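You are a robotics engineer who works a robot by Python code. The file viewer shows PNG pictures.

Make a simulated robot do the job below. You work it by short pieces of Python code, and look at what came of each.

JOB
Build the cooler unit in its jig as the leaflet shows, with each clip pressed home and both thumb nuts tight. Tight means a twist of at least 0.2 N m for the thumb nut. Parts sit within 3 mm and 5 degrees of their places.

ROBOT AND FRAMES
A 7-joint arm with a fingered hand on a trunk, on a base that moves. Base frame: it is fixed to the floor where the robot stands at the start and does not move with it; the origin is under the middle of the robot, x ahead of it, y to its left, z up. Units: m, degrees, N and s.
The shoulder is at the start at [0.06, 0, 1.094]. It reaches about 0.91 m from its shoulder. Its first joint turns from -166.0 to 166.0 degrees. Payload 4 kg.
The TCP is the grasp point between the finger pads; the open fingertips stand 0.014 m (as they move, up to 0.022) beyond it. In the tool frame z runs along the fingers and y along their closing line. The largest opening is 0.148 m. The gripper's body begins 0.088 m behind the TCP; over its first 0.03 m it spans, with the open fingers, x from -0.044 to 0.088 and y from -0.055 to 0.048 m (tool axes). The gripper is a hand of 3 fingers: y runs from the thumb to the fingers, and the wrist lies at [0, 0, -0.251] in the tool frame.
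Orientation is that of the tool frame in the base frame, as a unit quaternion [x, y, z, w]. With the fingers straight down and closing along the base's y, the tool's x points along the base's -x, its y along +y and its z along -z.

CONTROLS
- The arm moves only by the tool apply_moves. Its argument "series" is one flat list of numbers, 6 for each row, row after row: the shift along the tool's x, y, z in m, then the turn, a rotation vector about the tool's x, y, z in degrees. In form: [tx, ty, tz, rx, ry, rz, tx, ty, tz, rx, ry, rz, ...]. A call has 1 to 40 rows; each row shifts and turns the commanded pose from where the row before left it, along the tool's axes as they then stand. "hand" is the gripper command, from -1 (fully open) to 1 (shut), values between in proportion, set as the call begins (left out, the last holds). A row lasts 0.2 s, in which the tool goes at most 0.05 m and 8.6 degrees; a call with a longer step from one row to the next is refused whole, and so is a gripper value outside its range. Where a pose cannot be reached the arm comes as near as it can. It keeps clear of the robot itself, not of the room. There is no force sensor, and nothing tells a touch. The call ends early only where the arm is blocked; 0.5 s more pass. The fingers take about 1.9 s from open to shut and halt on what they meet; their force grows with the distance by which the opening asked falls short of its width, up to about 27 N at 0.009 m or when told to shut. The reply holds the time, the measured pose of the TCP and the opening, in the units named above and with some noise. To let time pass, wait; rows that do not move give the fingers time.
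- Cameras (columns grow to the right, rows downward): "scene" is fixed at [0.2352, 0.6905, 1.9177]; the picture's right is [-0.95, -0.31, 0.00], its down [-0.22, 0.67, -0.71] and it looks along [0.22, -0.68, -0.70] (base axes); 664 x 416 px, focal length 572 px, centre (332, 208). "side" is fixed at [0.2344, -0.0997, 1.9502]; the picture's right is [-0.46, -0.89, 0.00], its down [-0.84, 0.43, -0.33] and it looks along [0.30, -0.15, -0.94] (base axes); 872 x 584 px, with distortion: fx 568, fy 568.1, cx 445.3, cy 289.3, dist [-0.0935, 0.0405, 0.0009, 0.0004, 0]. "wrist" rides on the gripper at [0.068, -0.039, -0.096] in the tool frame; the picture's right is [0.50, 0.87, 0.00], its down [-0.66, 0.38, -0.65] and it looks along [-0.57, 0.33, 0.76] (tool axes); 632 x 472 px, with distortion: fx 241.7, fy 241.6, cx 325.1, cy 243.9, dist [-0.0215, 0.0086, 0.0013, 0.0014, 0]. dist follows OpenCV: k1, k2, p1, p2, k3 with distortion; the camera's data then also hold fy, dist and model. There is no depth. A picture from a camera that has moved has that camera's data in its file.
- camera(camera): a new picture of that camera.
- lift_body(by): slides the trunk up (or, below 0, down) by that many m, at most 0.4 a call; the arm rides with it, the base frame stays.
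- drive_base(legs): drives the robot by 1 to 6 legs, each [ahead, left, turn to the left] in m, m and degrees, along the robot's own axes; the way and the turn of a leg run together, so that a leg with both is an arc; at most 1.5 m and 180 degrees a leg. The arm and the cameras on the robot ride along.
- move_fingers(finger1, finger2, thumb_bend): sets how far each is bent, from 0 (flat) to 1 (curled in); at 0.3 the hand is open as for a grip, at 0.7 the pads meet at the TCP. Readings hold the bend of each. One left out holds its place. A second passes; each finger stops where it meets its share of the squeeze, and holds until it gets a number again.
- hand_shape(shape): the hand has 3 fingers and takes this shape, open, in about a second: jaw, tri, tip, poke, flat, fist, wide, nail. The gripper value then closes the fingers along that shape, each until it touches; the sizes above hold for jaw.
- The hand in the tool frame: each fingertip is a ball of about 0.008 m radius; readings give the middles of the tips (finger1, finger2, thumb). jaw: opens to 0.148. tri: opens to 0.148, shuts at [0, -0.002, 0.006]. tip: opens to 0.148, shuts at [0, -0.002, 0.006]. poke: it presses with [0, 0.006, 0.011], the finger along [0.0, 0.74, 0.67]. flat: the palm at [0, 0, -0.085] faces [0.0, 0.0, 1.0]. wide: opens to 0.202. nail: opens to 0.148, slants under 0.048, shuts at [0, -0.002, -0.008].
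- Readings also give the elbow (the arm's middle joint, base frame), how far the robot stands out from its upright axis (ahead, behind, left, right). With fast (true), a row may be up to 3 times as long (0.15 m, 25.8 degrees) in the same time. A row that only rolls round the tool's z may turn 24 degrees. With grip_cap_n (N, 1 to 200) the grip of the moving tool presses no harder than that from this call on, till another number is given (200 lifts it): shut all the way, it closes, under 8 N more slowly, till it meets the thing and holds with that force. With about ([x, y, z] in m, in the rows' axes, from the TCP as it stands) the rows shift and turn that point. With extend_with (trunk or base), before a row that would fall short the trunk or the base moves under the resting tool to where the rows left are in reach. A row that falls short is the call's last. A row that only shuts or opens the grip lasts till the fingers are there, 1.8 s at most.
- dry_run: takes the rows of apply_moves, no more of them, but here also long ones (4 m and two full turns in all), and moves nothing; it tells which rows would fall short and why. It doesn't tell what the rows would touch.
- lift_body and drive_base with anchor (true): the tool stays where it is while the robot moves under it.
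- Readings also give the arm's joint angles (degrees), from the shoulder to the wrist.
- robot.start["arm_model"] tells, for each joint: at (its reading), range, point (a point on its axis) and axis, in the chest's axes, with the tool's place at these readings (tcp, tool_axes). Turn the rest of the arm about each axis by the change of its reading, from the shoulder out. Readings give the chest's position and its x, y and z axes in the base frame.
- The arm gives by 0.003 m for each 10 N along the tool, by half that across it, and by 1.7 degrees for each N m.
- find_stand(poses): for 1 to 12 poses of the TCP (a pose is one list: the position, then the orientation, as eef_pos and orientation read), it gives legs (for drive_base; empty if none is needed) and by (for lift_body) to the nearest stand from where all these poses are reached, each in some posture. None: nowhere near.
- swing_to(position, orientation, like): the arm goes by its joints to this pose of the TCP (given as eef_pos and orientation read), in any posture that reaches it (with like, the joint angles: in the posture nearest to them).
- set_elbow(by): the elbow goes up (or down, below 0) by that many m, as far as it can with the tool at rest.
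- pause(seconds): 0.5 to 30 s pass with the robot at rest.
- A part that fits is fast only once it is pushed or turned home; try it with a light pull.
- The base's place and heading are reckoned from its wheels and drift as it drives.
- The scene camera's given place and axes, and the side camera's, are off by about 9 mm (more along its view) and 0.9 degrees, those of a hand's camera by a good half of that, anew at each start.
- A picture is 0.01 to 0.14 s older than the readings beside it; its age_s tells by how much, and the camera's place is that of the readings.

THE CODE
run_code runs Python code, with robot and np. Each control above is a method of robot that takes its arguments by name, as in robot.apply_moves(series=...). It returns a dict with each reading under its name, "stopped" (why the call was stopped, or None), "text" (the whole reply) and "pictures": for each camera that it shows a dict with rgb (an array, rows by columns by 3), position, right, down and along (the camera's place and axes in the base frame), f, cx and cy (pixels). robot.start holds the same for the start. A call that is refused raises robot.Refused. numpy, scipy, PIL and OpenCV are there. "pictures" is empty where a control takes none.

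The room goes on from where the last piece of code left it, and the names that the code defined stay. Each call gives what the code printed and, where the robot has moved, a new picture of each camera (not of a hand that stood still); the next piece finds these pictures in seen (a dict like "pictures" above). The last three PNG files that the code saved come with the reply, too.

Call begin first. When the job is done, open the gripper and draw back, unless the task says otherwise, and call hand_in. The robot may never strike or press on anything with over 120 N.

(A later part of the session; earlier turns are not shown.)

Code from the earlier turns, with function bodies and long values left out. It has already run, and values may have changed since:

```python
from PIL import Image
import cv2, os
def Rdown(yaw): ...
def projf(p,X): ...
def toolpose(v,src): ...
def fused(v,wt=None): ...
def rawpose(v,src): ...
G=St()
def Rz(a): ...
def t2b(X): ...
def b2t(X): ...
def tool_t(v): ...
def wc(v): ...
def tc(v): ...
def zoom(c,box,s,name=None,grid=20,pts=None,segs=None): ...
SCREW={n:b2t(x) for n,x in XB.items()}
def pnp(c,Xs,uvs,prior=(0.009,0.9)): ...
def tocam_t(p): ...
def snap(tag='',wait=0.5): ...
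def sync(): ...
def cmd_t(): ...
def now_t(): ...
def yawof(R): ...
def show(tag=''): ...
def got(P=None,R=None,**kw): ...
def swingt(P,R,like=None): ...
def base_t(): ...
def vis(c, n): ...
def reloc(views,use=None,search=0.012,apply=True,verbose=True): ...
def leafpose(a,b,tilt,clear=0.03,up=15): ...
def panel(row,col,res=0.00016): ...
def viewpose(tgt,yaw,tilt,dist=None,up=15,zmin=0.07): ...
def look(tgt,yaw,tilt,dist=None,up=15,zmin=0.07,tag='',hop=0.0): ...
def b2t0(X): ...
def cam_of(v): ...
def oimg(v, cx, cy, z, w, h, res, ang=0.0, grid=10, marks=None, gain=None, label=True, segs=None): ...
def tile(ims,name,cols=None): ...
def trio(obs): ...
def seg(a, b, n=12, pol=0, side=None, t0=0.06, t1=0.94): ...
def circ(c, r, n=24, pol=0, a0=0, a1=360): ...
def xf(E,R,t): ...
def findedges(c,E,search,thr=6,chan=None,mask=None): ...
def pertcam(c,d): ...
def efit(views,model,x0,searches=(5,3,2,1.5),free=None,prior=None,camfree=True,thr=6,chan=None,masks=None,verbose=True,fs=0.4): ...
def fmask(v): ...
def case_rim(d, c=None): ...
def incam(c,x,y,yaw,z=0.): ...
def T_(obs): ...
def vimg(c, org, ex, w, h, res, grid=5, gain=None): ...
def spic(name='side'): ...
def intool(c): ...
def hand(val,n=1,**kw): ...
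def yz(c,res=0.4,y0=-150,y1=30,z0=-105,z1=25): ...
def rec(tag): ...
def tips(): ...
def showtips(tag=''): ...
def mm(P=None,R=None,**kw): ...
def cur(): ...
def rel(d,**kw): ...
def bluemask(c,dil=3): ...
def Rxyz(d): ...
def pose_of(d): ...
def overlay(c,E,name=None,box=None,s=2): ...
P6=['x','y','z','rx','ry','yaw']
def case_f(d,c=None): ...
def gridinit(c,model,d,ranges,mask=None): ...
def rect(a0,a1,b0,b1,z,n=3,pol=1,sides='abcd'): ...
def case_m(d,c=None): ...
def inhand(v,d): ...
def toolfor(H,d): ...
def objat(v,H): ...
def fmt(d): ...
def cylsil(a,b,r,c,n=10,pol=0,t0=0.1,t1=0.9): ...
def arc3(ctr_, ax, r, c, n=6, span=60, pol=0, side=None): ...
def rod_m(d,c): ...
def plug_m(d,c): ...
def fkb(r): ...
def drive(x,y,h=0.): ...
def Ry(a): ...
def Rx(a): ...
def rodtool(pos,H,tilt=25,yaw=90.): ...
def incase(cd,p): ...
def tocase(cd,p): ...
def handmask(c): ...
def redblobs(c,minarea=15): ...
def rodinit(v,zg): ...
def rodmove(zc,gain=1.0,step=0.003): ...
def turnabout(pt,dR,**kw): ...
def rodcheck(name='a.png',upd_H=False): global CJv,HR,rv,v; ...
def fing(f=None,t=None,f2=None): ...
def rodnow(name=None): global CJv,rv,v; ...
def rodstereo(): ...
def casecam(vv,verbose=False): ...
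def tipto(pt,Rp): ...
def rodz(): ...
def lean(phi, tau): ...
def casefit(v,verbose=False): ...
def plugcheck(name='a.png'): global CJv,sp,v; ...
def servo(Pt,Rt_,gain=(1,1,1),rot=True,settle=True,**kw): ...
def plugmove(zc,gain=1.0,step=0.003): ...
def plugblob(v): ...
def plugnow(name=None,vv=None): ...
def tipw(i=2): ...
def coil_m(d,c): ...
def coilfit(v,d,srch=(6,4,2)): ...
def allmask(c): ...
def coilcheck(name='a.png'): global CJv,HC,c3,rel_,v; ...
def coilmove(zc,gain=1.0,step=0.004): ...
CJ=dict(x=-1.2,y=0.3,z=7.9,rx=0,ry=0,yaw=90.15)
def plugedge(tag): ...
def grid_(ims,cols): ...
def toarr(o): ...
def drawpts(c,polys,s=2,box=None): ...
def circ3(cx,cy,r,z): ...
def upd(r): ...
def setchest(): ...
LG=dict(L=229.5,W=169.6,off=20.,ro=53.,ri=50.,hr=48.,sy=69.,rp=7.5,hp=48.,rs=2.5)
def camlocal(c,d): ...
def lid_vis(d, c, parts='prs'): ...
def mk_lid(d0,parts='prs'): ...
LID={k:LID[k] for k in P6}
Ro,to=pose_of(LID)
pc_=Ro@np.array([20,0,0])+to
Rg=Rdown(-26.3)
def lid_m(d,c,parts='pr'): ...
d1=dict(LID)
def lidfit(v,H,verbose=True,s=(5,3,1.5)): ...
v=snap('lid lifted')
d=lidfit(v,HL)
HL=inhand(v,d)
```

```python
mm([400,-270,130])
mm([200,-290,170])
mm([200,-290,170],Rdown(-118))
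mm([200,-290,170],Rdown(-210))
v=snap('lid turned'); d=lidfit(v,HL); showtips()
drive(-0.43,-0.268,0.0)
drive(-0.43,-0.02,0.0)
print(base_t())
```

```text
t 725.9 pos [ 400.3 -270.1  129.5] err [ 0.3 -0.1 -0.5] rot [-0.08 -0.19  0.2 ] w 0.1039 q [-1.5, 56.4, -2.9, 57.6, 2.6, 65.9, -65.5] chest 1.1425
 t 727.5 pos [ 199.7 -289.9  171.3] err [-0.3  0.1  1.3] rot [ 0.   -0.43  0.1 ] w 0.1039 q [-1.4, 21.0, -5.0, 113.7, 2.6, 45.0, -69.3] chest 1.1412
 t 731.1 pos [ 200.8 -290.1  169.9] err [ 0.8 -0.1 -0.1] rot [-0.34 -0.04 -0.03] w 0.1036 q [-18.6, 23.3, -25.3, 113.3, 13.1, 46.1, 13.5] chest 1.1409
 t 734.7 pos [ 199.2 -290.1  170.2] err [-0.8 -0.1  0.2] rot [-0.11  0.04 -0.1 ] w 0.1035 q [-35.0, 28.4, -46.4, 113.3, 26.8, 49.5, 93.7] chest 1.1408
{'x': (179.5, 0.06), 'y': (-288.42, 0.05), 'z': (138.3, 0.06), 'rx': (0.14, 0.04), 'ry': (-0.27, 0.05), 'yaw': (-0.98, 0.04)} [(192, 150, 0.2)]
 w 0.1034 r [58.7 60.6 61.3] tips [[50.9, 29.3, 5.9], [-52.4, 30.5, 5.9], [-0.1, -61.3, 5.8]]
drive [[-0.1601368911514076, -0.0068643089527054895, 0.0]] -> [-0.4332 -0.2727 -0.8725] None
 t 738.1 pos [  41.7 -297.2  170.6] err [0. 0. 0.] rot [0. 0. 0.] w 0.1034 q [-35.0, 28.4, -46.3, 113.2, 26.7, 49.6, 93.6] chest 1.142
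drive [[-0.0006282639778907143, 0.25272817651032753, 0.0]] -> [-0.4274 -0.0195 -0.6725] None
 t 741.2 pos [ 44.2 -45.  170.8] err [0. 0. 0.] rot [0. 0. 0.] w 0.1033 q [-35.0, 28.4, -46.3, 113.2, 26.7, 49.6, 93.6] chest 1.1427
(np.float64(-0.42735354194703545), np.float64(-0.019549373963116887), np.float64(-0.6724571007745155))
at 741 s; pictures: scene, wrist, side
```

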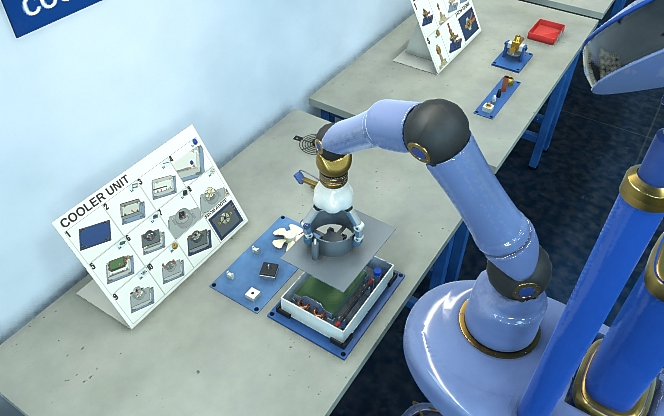

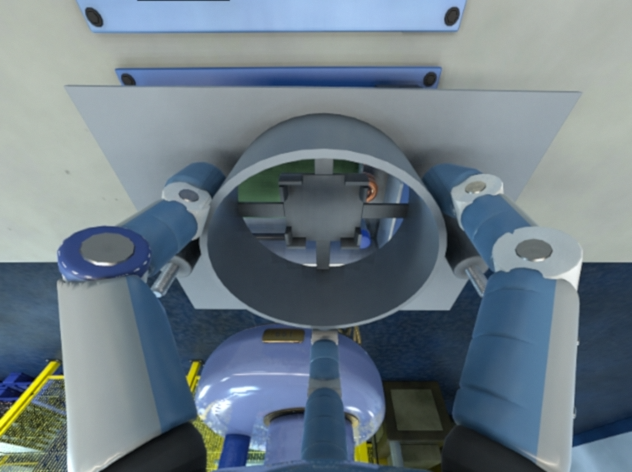

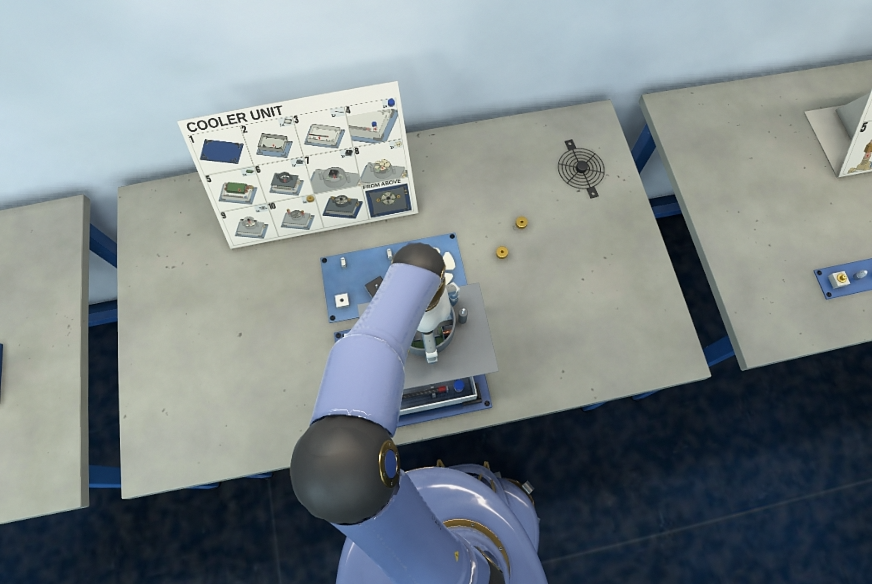

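```python
va=snap('lid over jig')
mm([-15,0,140],Rdown(-210)); vb=snap('lid over jig')
reloc([va,vb],use=['tNR','tNL','jFR','jFL'])
dl=lidfit(vb,HL); HL=inhand(vb,dl)
overlay(vb['id'],np.vstack([lid_m(dl,wc(vb)),case_m(CJ)]),'a.png')
```

```text
t 742.8 pos [-15.6  -1.3 139.3] err [-0.6 -1.3 -0.7] rot [-0.2   0.03 -0.22] w 0.1033 q [-44.1, 23.6, -45.9, 127.3, 26.9, 39.0, 98.6] chest 1.1427
reloc [-0.59 -3.37  0.15] -0.085 [(193, 'tNR', 88, [0.0, -0.0]), (193, 'tNL', 83, [-0.1, -0.3]), (193, 'jFR', 61, [-0.2, 0.0]), (193, 'jFL', 79, [0.2, 1.0])]
{'x': (-34.77, 0.06), 'y': (2.87, 0.05), 'z': (108.16, 0.06), 'rx': (0.28, 0.04), 'ry': (-0.38, 0.05), 'yaw': (-0.85, 0.05)} [(194, 156, 0.21)]
at 743 s; pictures: scene, wrist, side, a.png
```

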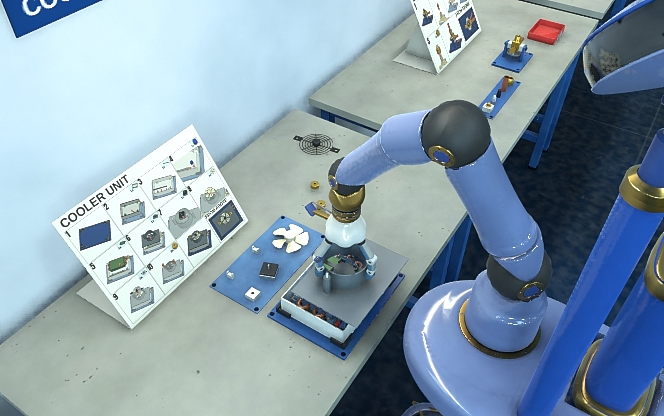

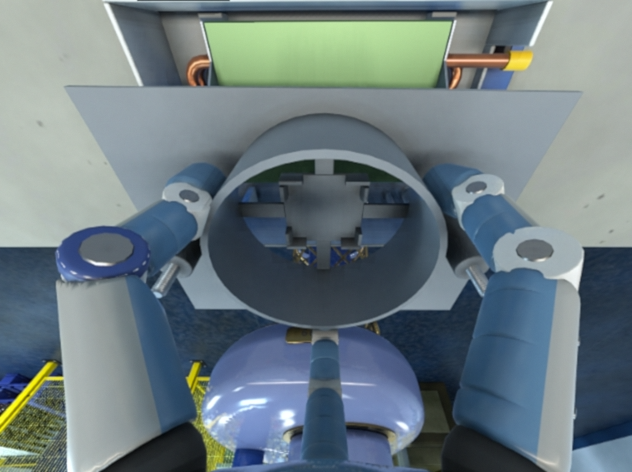

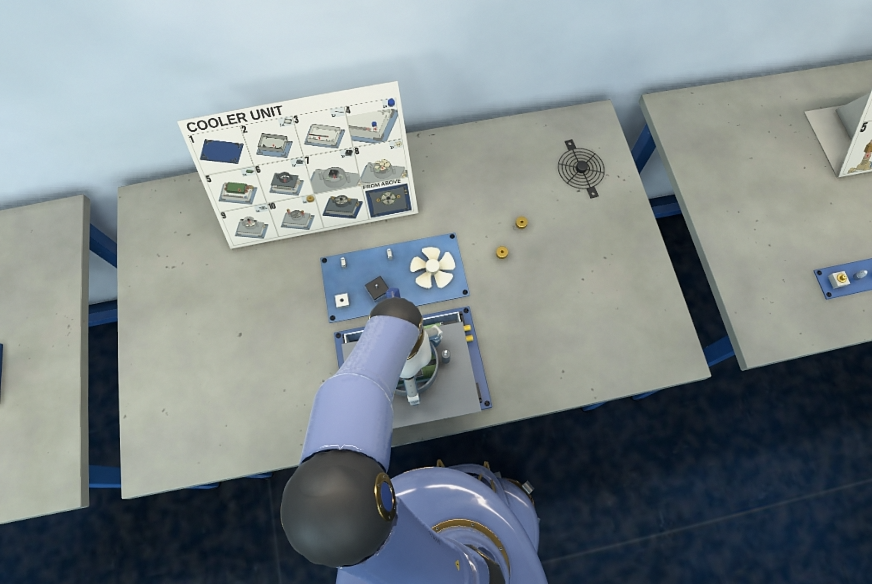

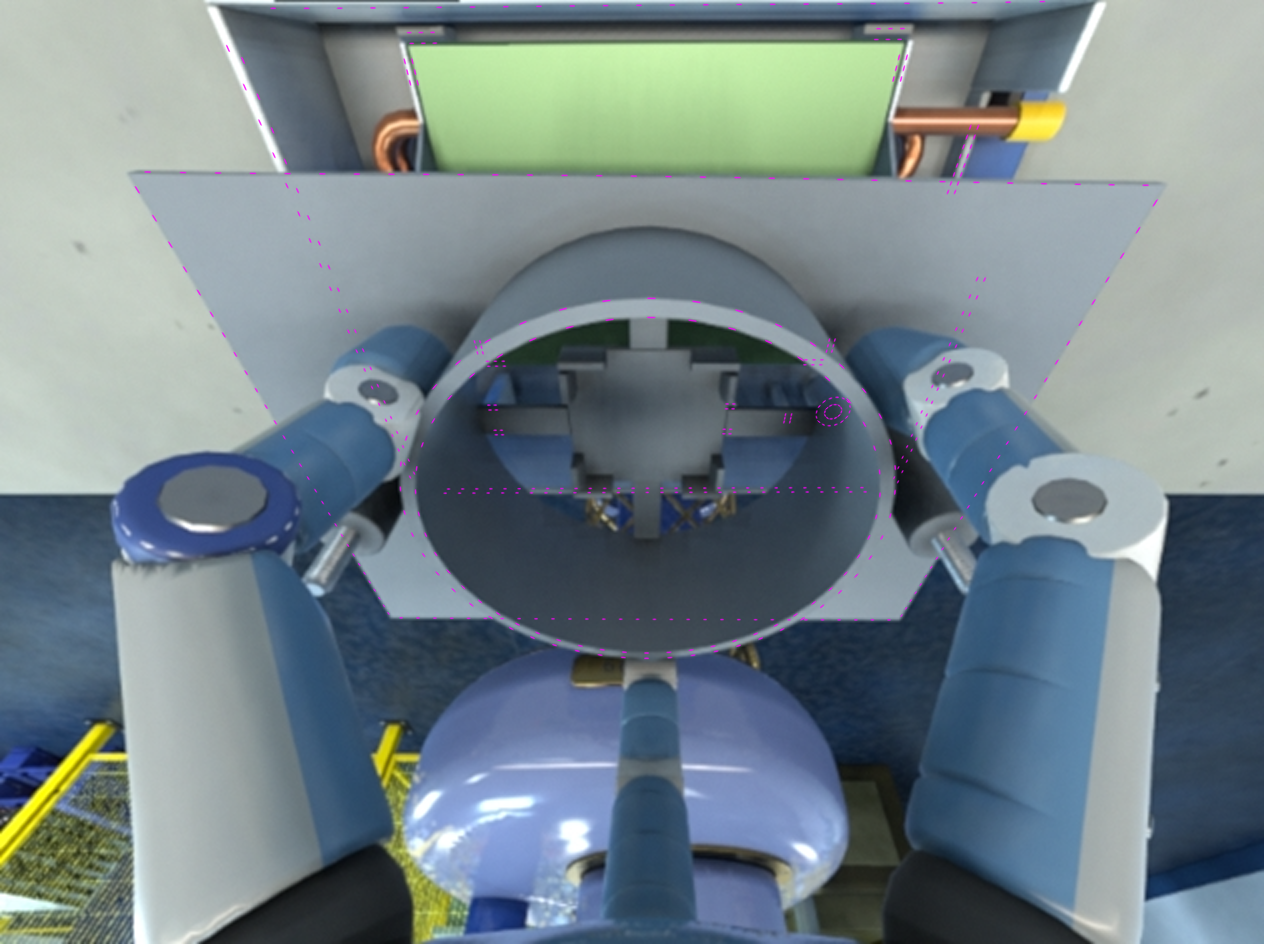

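```python
G.t[2]=0.82
def lidpose(x,y,z,yaw=0.15): return dict(x=x,y=y,z=z,rx=0,ry=0,yaw=yaw)
P_,R_=toolfor(HL,lidpose(-24,0.3,84)); print(P_)
mm(P_,R_)
vb=snap('lid offset'); dl=lidfit(vb,HL); HL=inhand(vb,dl)
def rim_m(d,c=None):
    L,W,t_=229.5,169.6,2.7; z=59.4
    E=[]
    for w_,p_ in ((0,0),(t_,0)):
        E+=[seg([W/2-w_,-L/2+4,z],[W/2-w_,L/2-4,z],n=24,side=[1,0,0],t0=0,t1=1),
            seg([W/2-4,L/2-w_,z],[W/2-22,L/2-w_,z],n=8,side=[0,1,0],t0=0,t1=1),
            seg([W/2-4,-L/2+w_,z],[W/2-20,-L/2+w_,z],n=8,side=[0,1,0],t0=0,t1=1)]
    return xf(np.vstack(E),*pose_of(d))
dc=efit([vb['id']],rim_m,dict(x=-1.2,y=0.3,z=0,rx=0,ry=0,yaw=0.15),searches=(2.5,1.5),free=['x','y','z','yaw'],camfree=False)
overlay(vb['id'],np.vstack([lid_m(dl,wc(vb)),rim_m(dc)]),'a.png',box=(0,0,632,160),s=2.5)
```

```text
[ -4.6081  -0.3032 115.4546]
 t 744.0 pos [ -4.8  -0.6 114.4] err [-0.2 -0.3 -1. ] rot [0.01 0.11 0.03] w 0.1029 q [-39.4, 28.6, -41.7, 125.3, 31.0, 37.3, 94.0] chest 1.1427
{'x': (-24.98, 0.05), 'y': (-0.65, 0.05), 'z': (82.96, 0.06), 'rx': (-0.07, 0.04), 'ry': (0.03, 0.05), 'yaw': (0.26, 0.05)} [(195, 157, 0.19)]
{'x': (-1.17, 0.04), 'y': (0.47, 0.07), 'z': (0.06, 0.08), 'yaw': (-0.0, 0.04)} [(195, 80, 0.15)]
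at 745 s; pictures: scene, wrist, side, a.png
```

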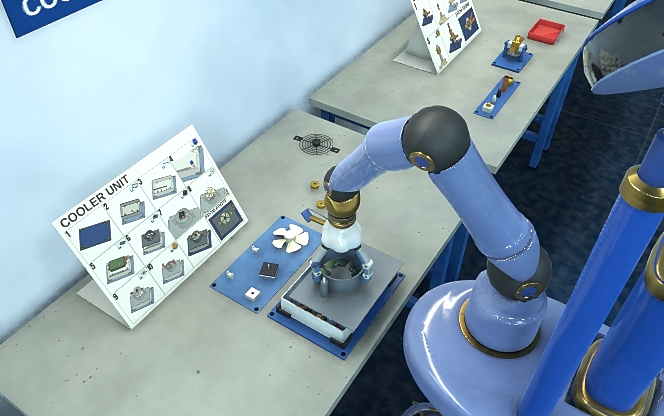

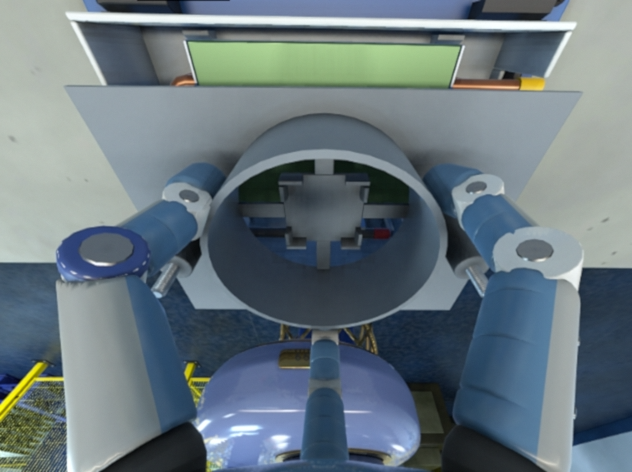

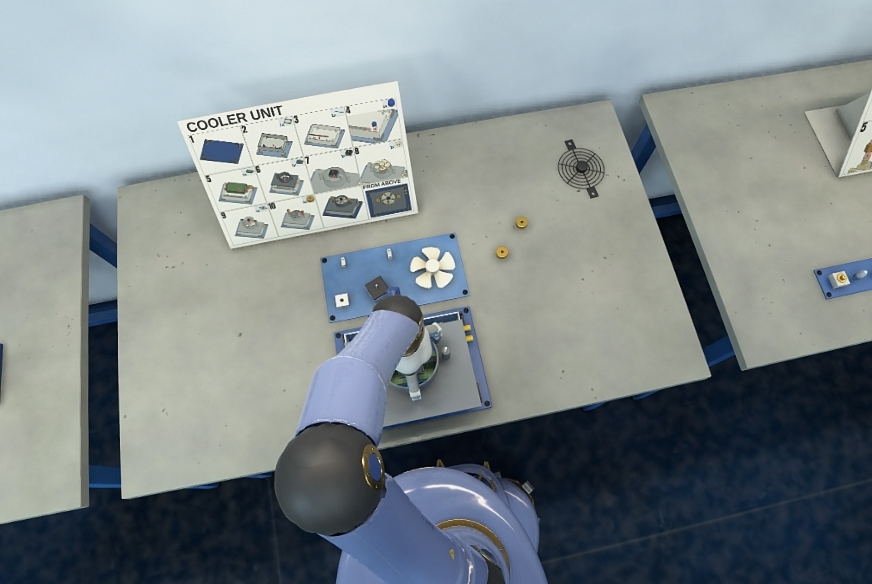

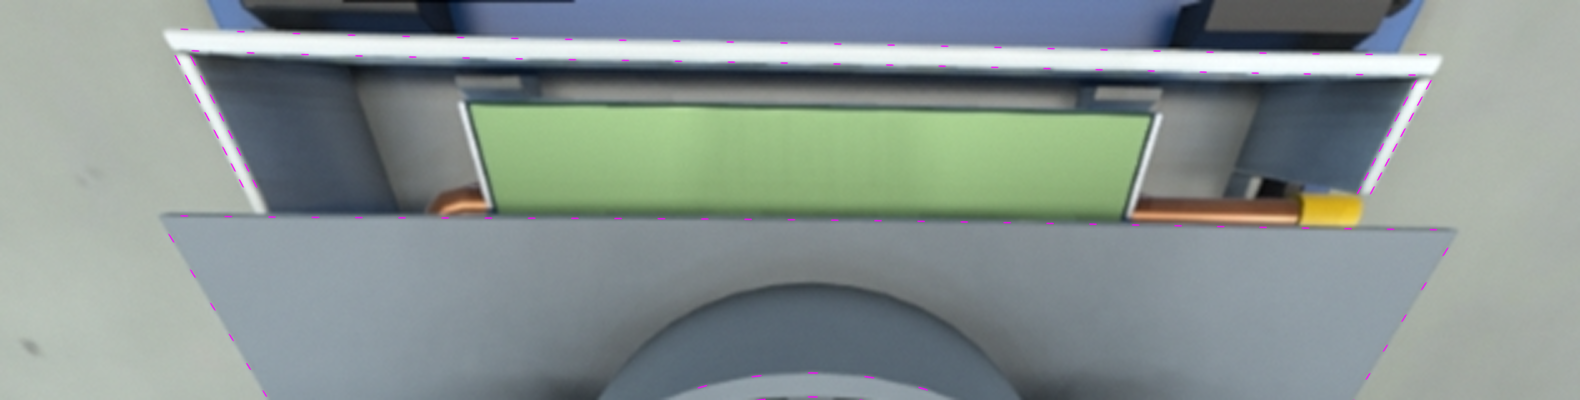

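```python
T_L=lidpose(-1.2,0.45,71.5,0.0)
P_,R_=toolfor(HL,T_L)
mm(P_+[0,0,5],R_,step=0.015); mm(P_,R_,step=0.005)
servo(P_,R_)
vb=snap('lid hover'); dl=lidfit(vb,HL); HL=inhand(vb,dl)
overlay(vb['id'],np.vstack([lid_m(dl,wc(vb)),rim_m(dc)]),'a.png',box=(0,0,632,160),s=2.5)
```

```text
t 745.4 pos [ 18.   -0.2 106.7] err [-0.2  0.  -1.2] rot [-0.09  0.14 -0.32] w 0.1028 q [-37.0, 32.4, -40.1, 120.7, 32.7, 38.8, 93.8] chest 1.1427
 t 746.1 pos [ 18.1   0.  103.3] err [-0.   0.3  0.4] rot [-0.04  0.01 -0.25] w 0.1028 q [-36.6, 32.7, -39.6, 120.8, 33.2, 38.2, 93.3] chest 1.1427
 t 747.4 pos [ 19.2   0.8 102.2] err [ 0.4  1.2 -0.7] rot [-0.11  0.12  0.05] w 0.1028 q [-36.5, 32.9, -39.3, 120.7, 33.2, 38.1, 92.9] chest 1.1427
{'x': (-0.73, 0.07), 'y': (1.8, 0.05), 'z': (70.48, 0.06), 'rx': (-0.08, 0.04), 'ry': (-0.09, 0.06), 'yaw': (0.33, 0.06)} [(196, 157, 0.22)]
at 748 s; pictures: scene, wrist, side, a.png
```

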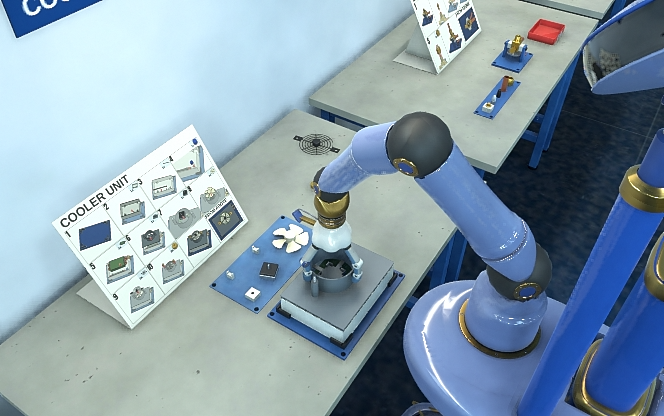

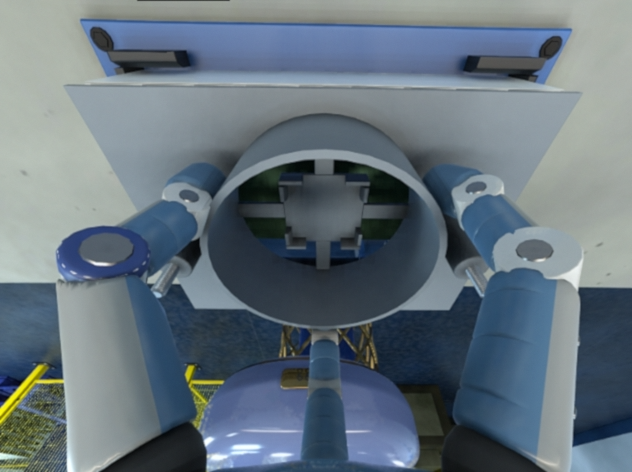

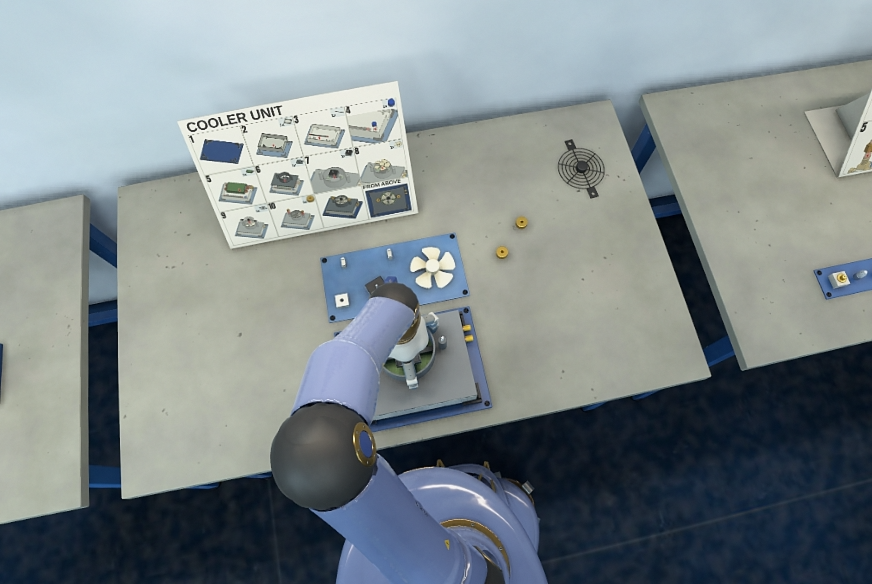

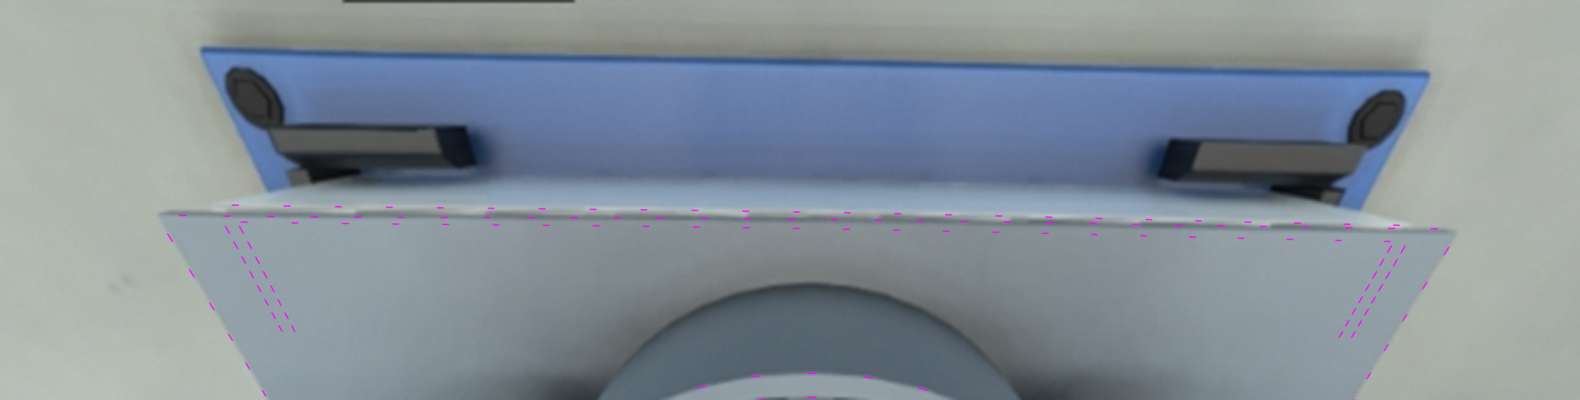

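```python
print(SCREW)
def scr_m(d,c=None,names_=('jFL','jFR'),r=5.2):
    E=[circ(SCREW[n]*1000,d.get('r',r),n=20,pol=0) for n in names_]
    return xf(np.vstack(E),*pose_of(d))
z6=dict(x=0,y=0,z=0,rx=0,ry=0,yaw=0)
ds=efit([vb['id']],scr_m,dict(z6,r=5.2),searches=(3,2,1.5),free=['x','y','yaw','r'],camfree=False)
overlay(vb['id'],scr_m(ds),'a.png',box=(0,0,632,160),s=2.5)
reloc([vb],use=['jFL','jFR'],apply=False)
```

```text
{'jNR': array([-0.0977, -0.1336,  0.0087]), 'jNL': array([-0.0977,  0.1336,  0.0088]), 'jFL': array([0.0976, 0.1336, 0.0092]), 'jFR': array([ 0.0978, -0.1336,  0.0086]), 'tNR': array([ 0.1387, -0.1407,  0.0047]), 'tNL': array([0.1387, 0.1407, 0.0047]), 'tFL': array([0.2705, 0.1407, 0.0047]), 'tFR': array([ 0.2704, -0.1407,  0.0047])}
{'x': (0.06, 0.08), 'y': (0.19, 0.1), 'yaw': (-0.03, 0.03), 'r': (5.78, 0.06)} [(196, 38, 0.15)]
reloc [0.46 0.04 0.18] -0.003 [(196, 'jFL', 66, [0.0, -0.0]), (196, 'jFR', 70, [-0.0, -0.0])]
at 748 s; pictures: a.png
```

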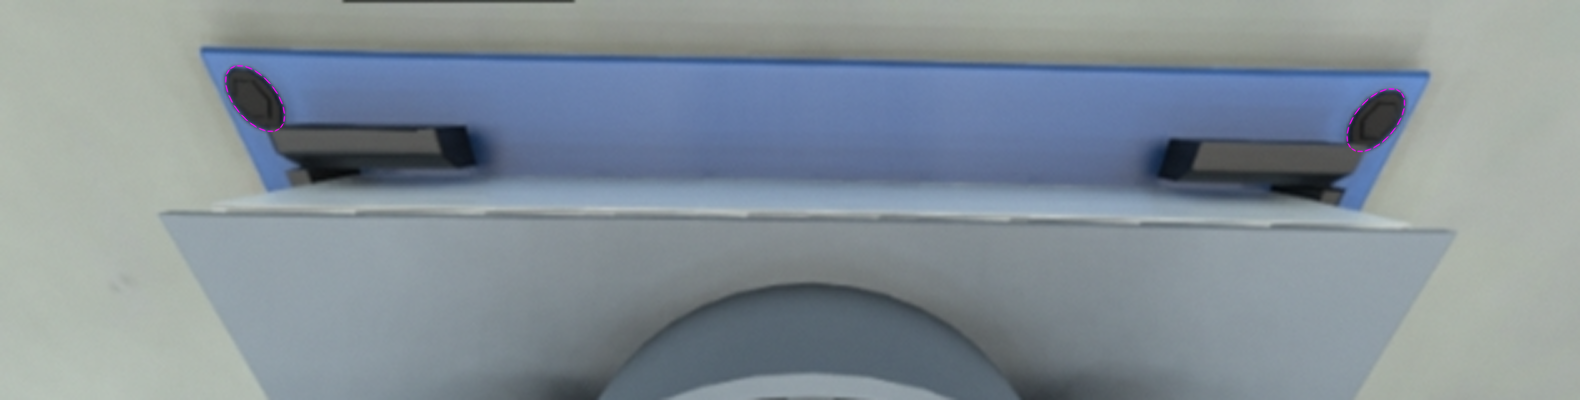

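```python
def lidnow(tag=''):
    global HL
    v=snap(tag); dl=lidfit(v,HL,verbose=False); HL=inhand(v,dl)
    ds=efit([v['id']],scr_m,dict(z6,r=5.8),searches=(3,2,1.5),free=['x','y','yaw'],camfree=False,verbose=False)
    out=dict(dl); out['x']-=ds['x']; out['y']-=ds['y']; out['yaw']-=ds['yaw']
    print('lid',fmt({k:out[k] for k in P6}),'scr',round(ds['x'],2),round(ds['y'],2),round(ds['yaw'],2),'inhand',HL[1].round(2))
    return v,out
p,R=cur()
mm(p+[-0.4,-1.1,0],Rz(-0.3)@R)
vb,o=lidnow()
p,R=cur()
mm(p+[0.6*(-1.2-o['x']),0.6*(0.4-o['y']),-4],Rz(-0.6*o['yaw'])@R,step=0.002)
vb,o=lidnow()
```

```text
t 748.6 pos [ 19.1  -0.6 103. ] err [0.7 0.9 0.1] rot [-0.13 -0.04 -0.26] w 0.1028 q [-36.4, 32.8, -39.5, 120.7, 33.3, 38.1, 93.2] chest 1.1427
lid {'x': -0.98, 'y': 0.84, 'z': 70.72, 'rx': -0.05, 'ry': -0.16, 'yaw': -0.56} scr 0.51 -0.32 -0.11 inhand [-17.12   8.33  31.6 ]
 t 750.3 pos [18.  -2.  98.7] err [-0.3 -0.3 -0.1] rot [-0.18  0.04 -0.09] w 0.1028 q [-35.8, 33.2, -38.9, 121.0, 33.7, 37.4, 92.2] chest 1.1427
lid {'x': -1.52, 'y': -0.3, 'z': 67.12, 'rx': -0.21, 'ry': -0.21, 'yaw': 0.19} scr -0.03 -0.36 -0.07 inhand [-17.01   8.15  31.58]
at 751 s; pictures: scene, wrist, side
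```

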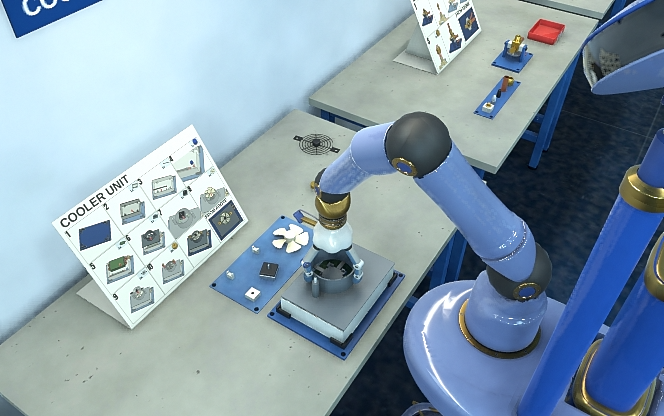

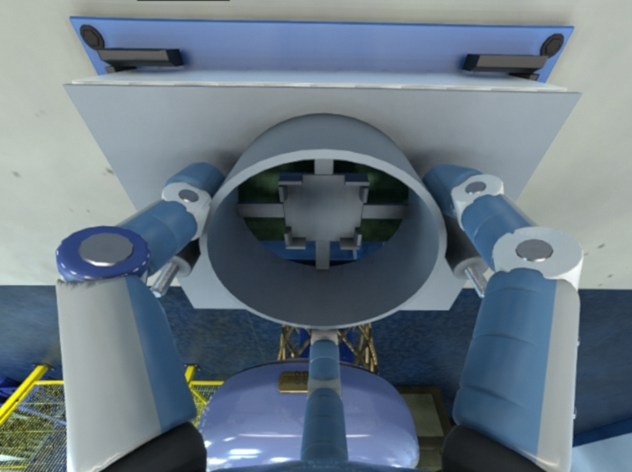

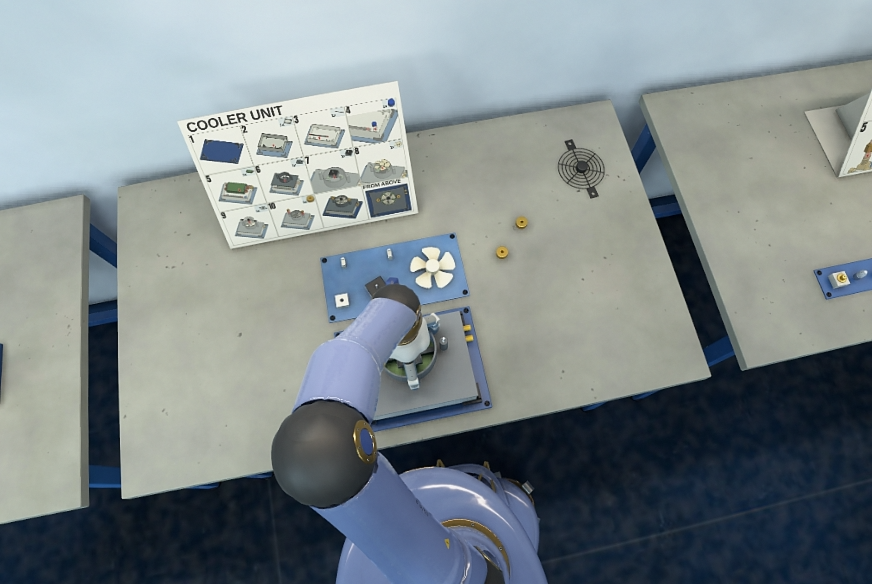

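```python
rel([0.2,0.5,-3],step=0.0015); vb,o=lidnow()
rel([0,0,-2.5],step=0.0015); vb,o=lidnow()
showtips()
```

```text
t 751.9 pos [18.2 -0.5 95.2] err [-0.3  0.7 -0.6] rot [-0.23  0.14 -0.08] w 0.1028 q [-35.7, 33.7, -38.5, 120.9, 34.0, 37.1, 92.2] chest 1.1426
lid {'x': -1.14, 'y': 0.66, 'z': 63.81, 'rx': -0.14, 'ry': -0.28, 'yaw': 0.04} scr 0.08 -0.42 -0.11 inhand [-17.     8.09  31.59]
 t 753.3 pos [18.6 -0.2 94.7] err [0.1 1.1 1.3] rot [-0.08  0.04 -0.  ] w 0.1028 q [-35.5, 33.7, -38.3, 120.9, 34.2, 37.0, 91.9] chest 1.1427
lid {'x': -1.09, 'y': 0.47, 'z': 63.48, 'rx': -0.08, 'ry': -0.19, 'yaw': 0.07} scr 0.35 0.47 -0.05 inhand [-17.01   8.23  31.36]
 w 0.1028 r [59.9 60.2 60.2] tips [[51.8, 30.1, 5.9], [-52.0, 30.3, 5.9], [-0.3, -60.2, 6.5]]
at 754 s; pictures: scene, wrist, side
```

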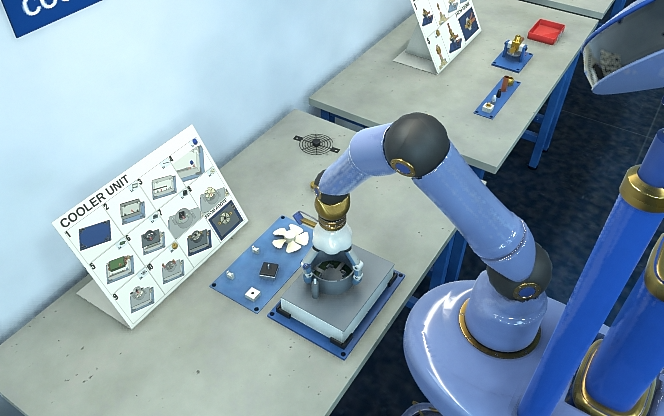

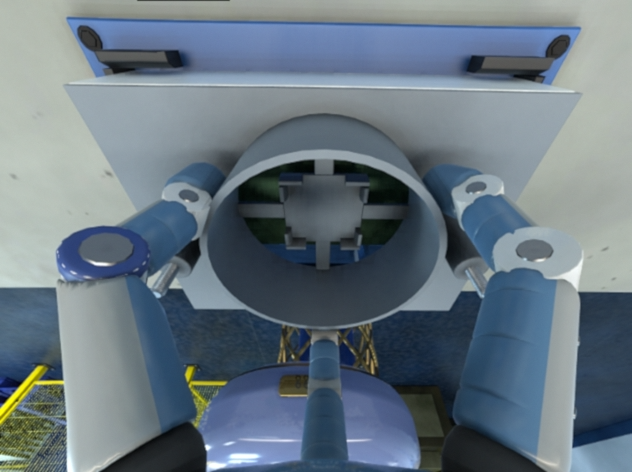

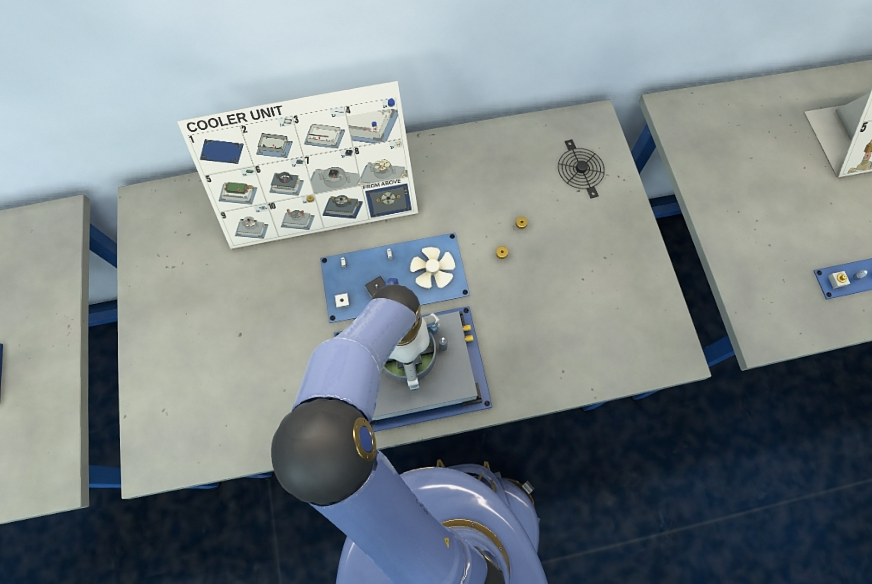

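```python
def lidnow(tag=''):
    global HL
    v=snap(tag); dl=lidfit(v,HL,verbose=False); HL=inhand(v,dl)
    ds=efit([v['id']],scr_m,dict(z6,r=5.8),searches=(3,2,1.5),free=['x','y','z','yaw'],camfree=False,verbose=False)
    out=dict(dl)
    for k in ('x','y','z','yaw'): out[k]-=ds[k]
    print('lid',fmt({k:out[k] for k in P6}),'scr',[round(ds[k],2) for k in ('x','y','z','yaw')],'inhand',HL[1].round(2))
    return v,out
vb,o=lidnow()
for i in range(3):
    rel([0,0,-2],step=0.001); vb,o=lidnow()
showtips()
```

```text
lid {'x': -1.1, 'y': 0.59, 'z': 63.08, 'rx': -0.09, 'ry': -0.19, 'yaw': 0.05} scr [np.float64(0.36), np.float64(0.35), np.float64(0.4), np.float64(-0.03)] inhand [-17.01   8.23  31.37]
 t 755.2 pos [18.5 -0.5 94.1] err [0.  0.8 2.8] rot [-0.06  0.09  0.01] w 0.1027 q [-35.3, 33.8, -38.2, 120.9, 34.3, 37.0, 91.7] chest 1.1427
lid {'x': -0.5, 'y': 1.18, 'z': 63.32, 'rx': -0.09, 'ry': -0.12, 'yaw': -0.02} scr [np.float64(-0.12), np.float64(-0.16), np.float64(-0.03), np.float64(-0.06)] inhand [-17.08   7.85  31.1 ]
 t 756.6 pos [19.6 -0.2 94.2] err [1.1 1.  4.9] rot [ 0.05 -0.1  -0.02] w 0.1026 q [-35.2, 33.8, -38.1, 120.8, 34.5, 36.9, 91.6] chest 1.1415
lid {'x': -0.63, 'y': 1.06, 'z': 63.12, 'rx': -0.07, 'ry': -0.24, 'yaw': -0.02} scr [np.float64(0.87), np.float64(0.29), np.float64(0.46), np.float64(-0.09)] inhand [-17.06   7.86  30.77]
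 t 758.0 pos [19.1 -1.1 93.6] err [0.6 0.2 6.3] rot [ 0.14 -0.14 -0.1 ] w 0.1017 q [-35.0, 33.9, -38.0, 120.9, 34.7, 36.8, 91.4] chest 1.1415
lid {'x': -0.63, 'y': 0.96, 'z': 63.15, 'rx': -0.04, 'ry': -0.19, 'yaw': -0.04} scr [np.float64(0.75), np.float64(-0.45), np.float64(0.33), np.float64(-0.1)] inhand [-17.2    7.68  30.27]
 w 0.1017 r [58.7 60.1 61.6] tips [[50.8, 29.4, 5.9], [-52.2, 29.7, 5.8], [-0.3, -61.6, 5.6]]
at 759 s; pictures: scene, wrist, side
```

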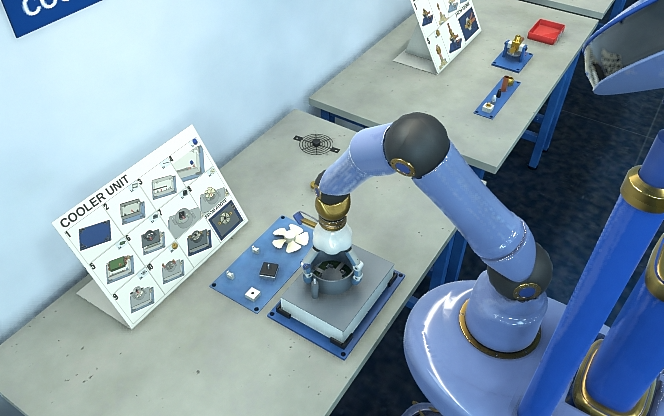

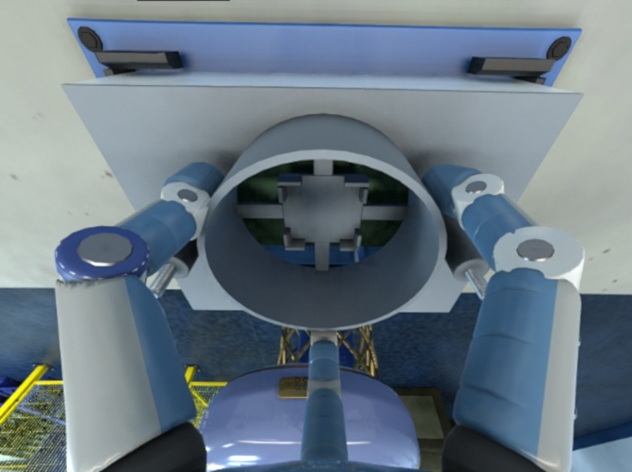

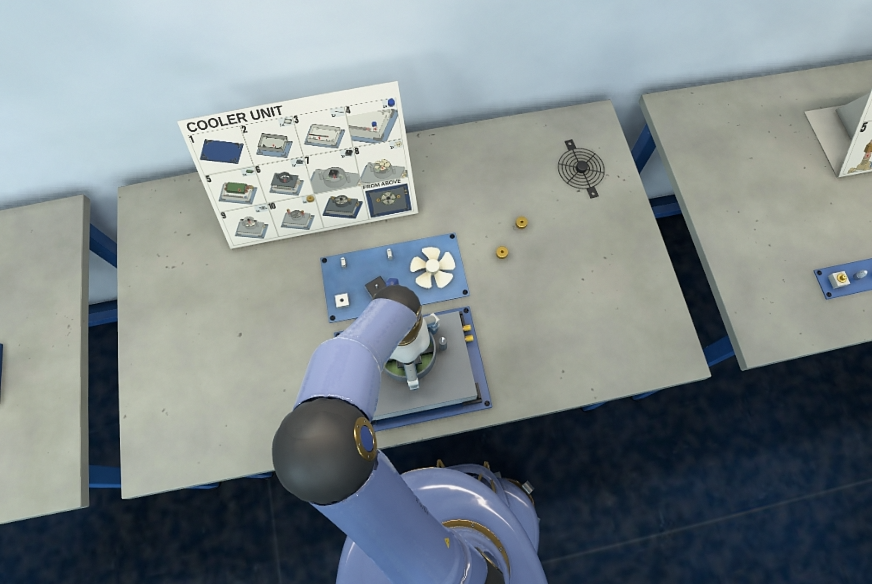

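```python
rel([0,0,6.3],step=0.002); va,o=lidnow()
rel([0,0,3],step=0.001); vb,o=lidnow()
sa=spic('scene')
ims=[zoom(wc(v_),(40,0,620,130),2.4,grid=0) if False else cv2.resize(v_['rgb'][0:130,40:620],None,fx=2.4,fy=2.4,interpolation=cv2.INTER_CUBIC) for v_ in (va,vb)]
Image.fromarray(np.vstack(ims)).save('a.png')
```

```text
t 759.8 pos [18.7 -1.2 95. ] err [0.2 0.1 1.4] rot [-0.05 -0.06 -0.19] w 0.1018 q [-35.3, 33.6, -38.3, 121.0, 34.3, 36.9, 91.8] chest 1.1433
lid {'x': -0.7, 'y': 0.74, 'z': 63.17, 'rx': -0.12, 'ry': -0.18, 'yaw': 0.15} scr [np.float64(-0.02), np.float64(-0.42), np.float64(0.08), np.float64(-0.15)] inhand [-16.97   7.68  31.12]
 t 761.4 pos [18.8 -1.3 95.7] err [ 0.3 -0.  -0.9] rot [-0.08 -0.06 -0.1 ] w 0.102 q [-35.5, 33.5, -38.4, 121.0, 34.1, 37.0, 92.0] chest 1.1433
lid {'x': -0.06, 'y': 0.25, 'z': 63.82, 'rx': -0.07, 'ry': -0.41, 'yaw': 0.08} scr [np.float64(-0.13), np.float64(0.16), np.float64(-0.05), np.float64(-0.14)] inhand [-16.86   7.69  31.69]
at 762 s; pictures: scene, wrist, side, a.png
```

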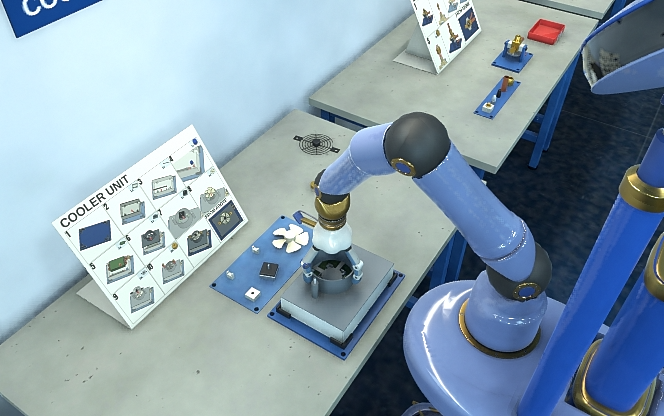

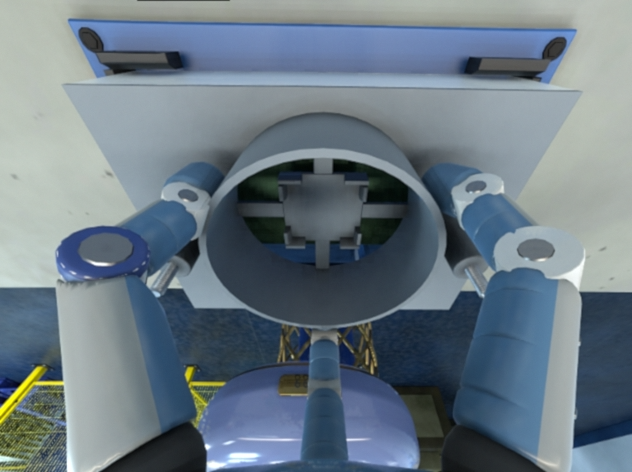

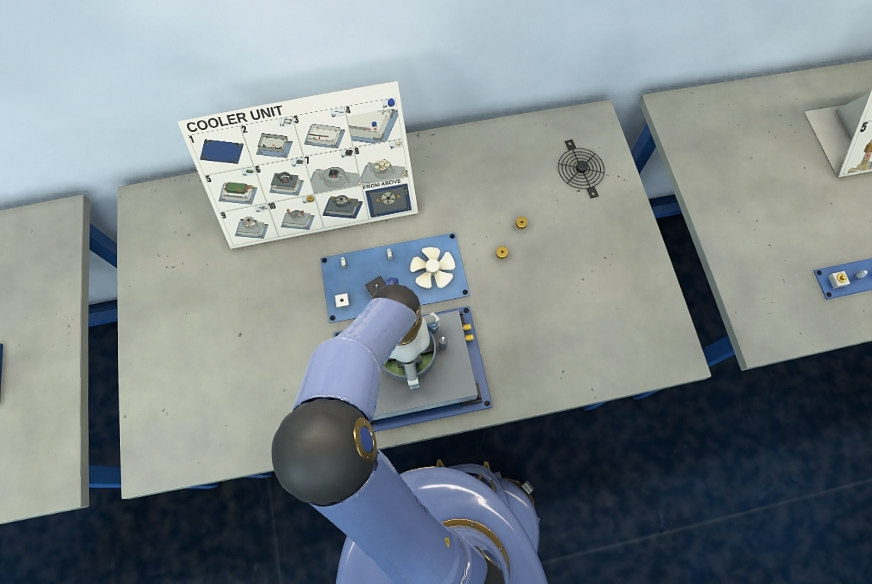

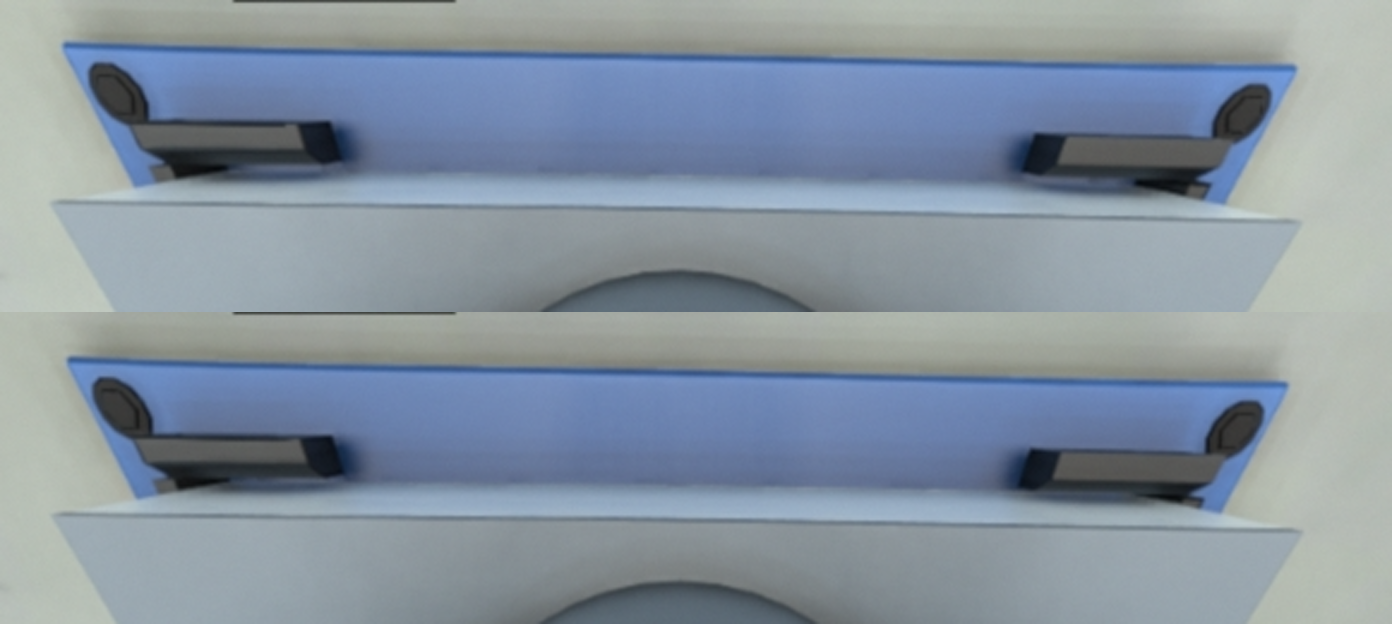

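```python
rel([0,0,3.5],step=0.001); vc,o=lidnow()
sb=spic('scene')
ims=[cv2.resize(v_['rgb'][0:130,40:620],None,fx=2.4,fy=2.4,interpolation=cv2.INTER_CUBIC) for v_ in (va,vc)]
ims.append(np.hstack([cv2.resize(s_['rgb'][260:370,265:410],None,fx=4.8,fy=4.8,interpolation=cv2.INTER_CUBIC) for s_ in (sa,sb)]))
Image.fromarray(np.vstack(ims)).save('a.png')
```

```text
t 763.2 pos [19.2 -1.9 99.2] err [ 0.7 -0.6 -0.9] rot [-0.14 -0.12 -0.06] w 0.102 q [-35.8, 33.1, -38.9, 120.9, 33.6, 37.4, 92.3] chest 1.1433
lid {'x': 0.4, 'y': -0.09, 'z': 67.14, 'rx': -0.21, 'ry': -0.59, 'yaw': 0.15} scr [np.float64(-0.05), np.float64(-0.36), np.float64(0.34), np.float64(-0.09)] inhand [-16.77   7.64  31.71]
at 764 s; pictures: scene, wrist, side, a.png
```

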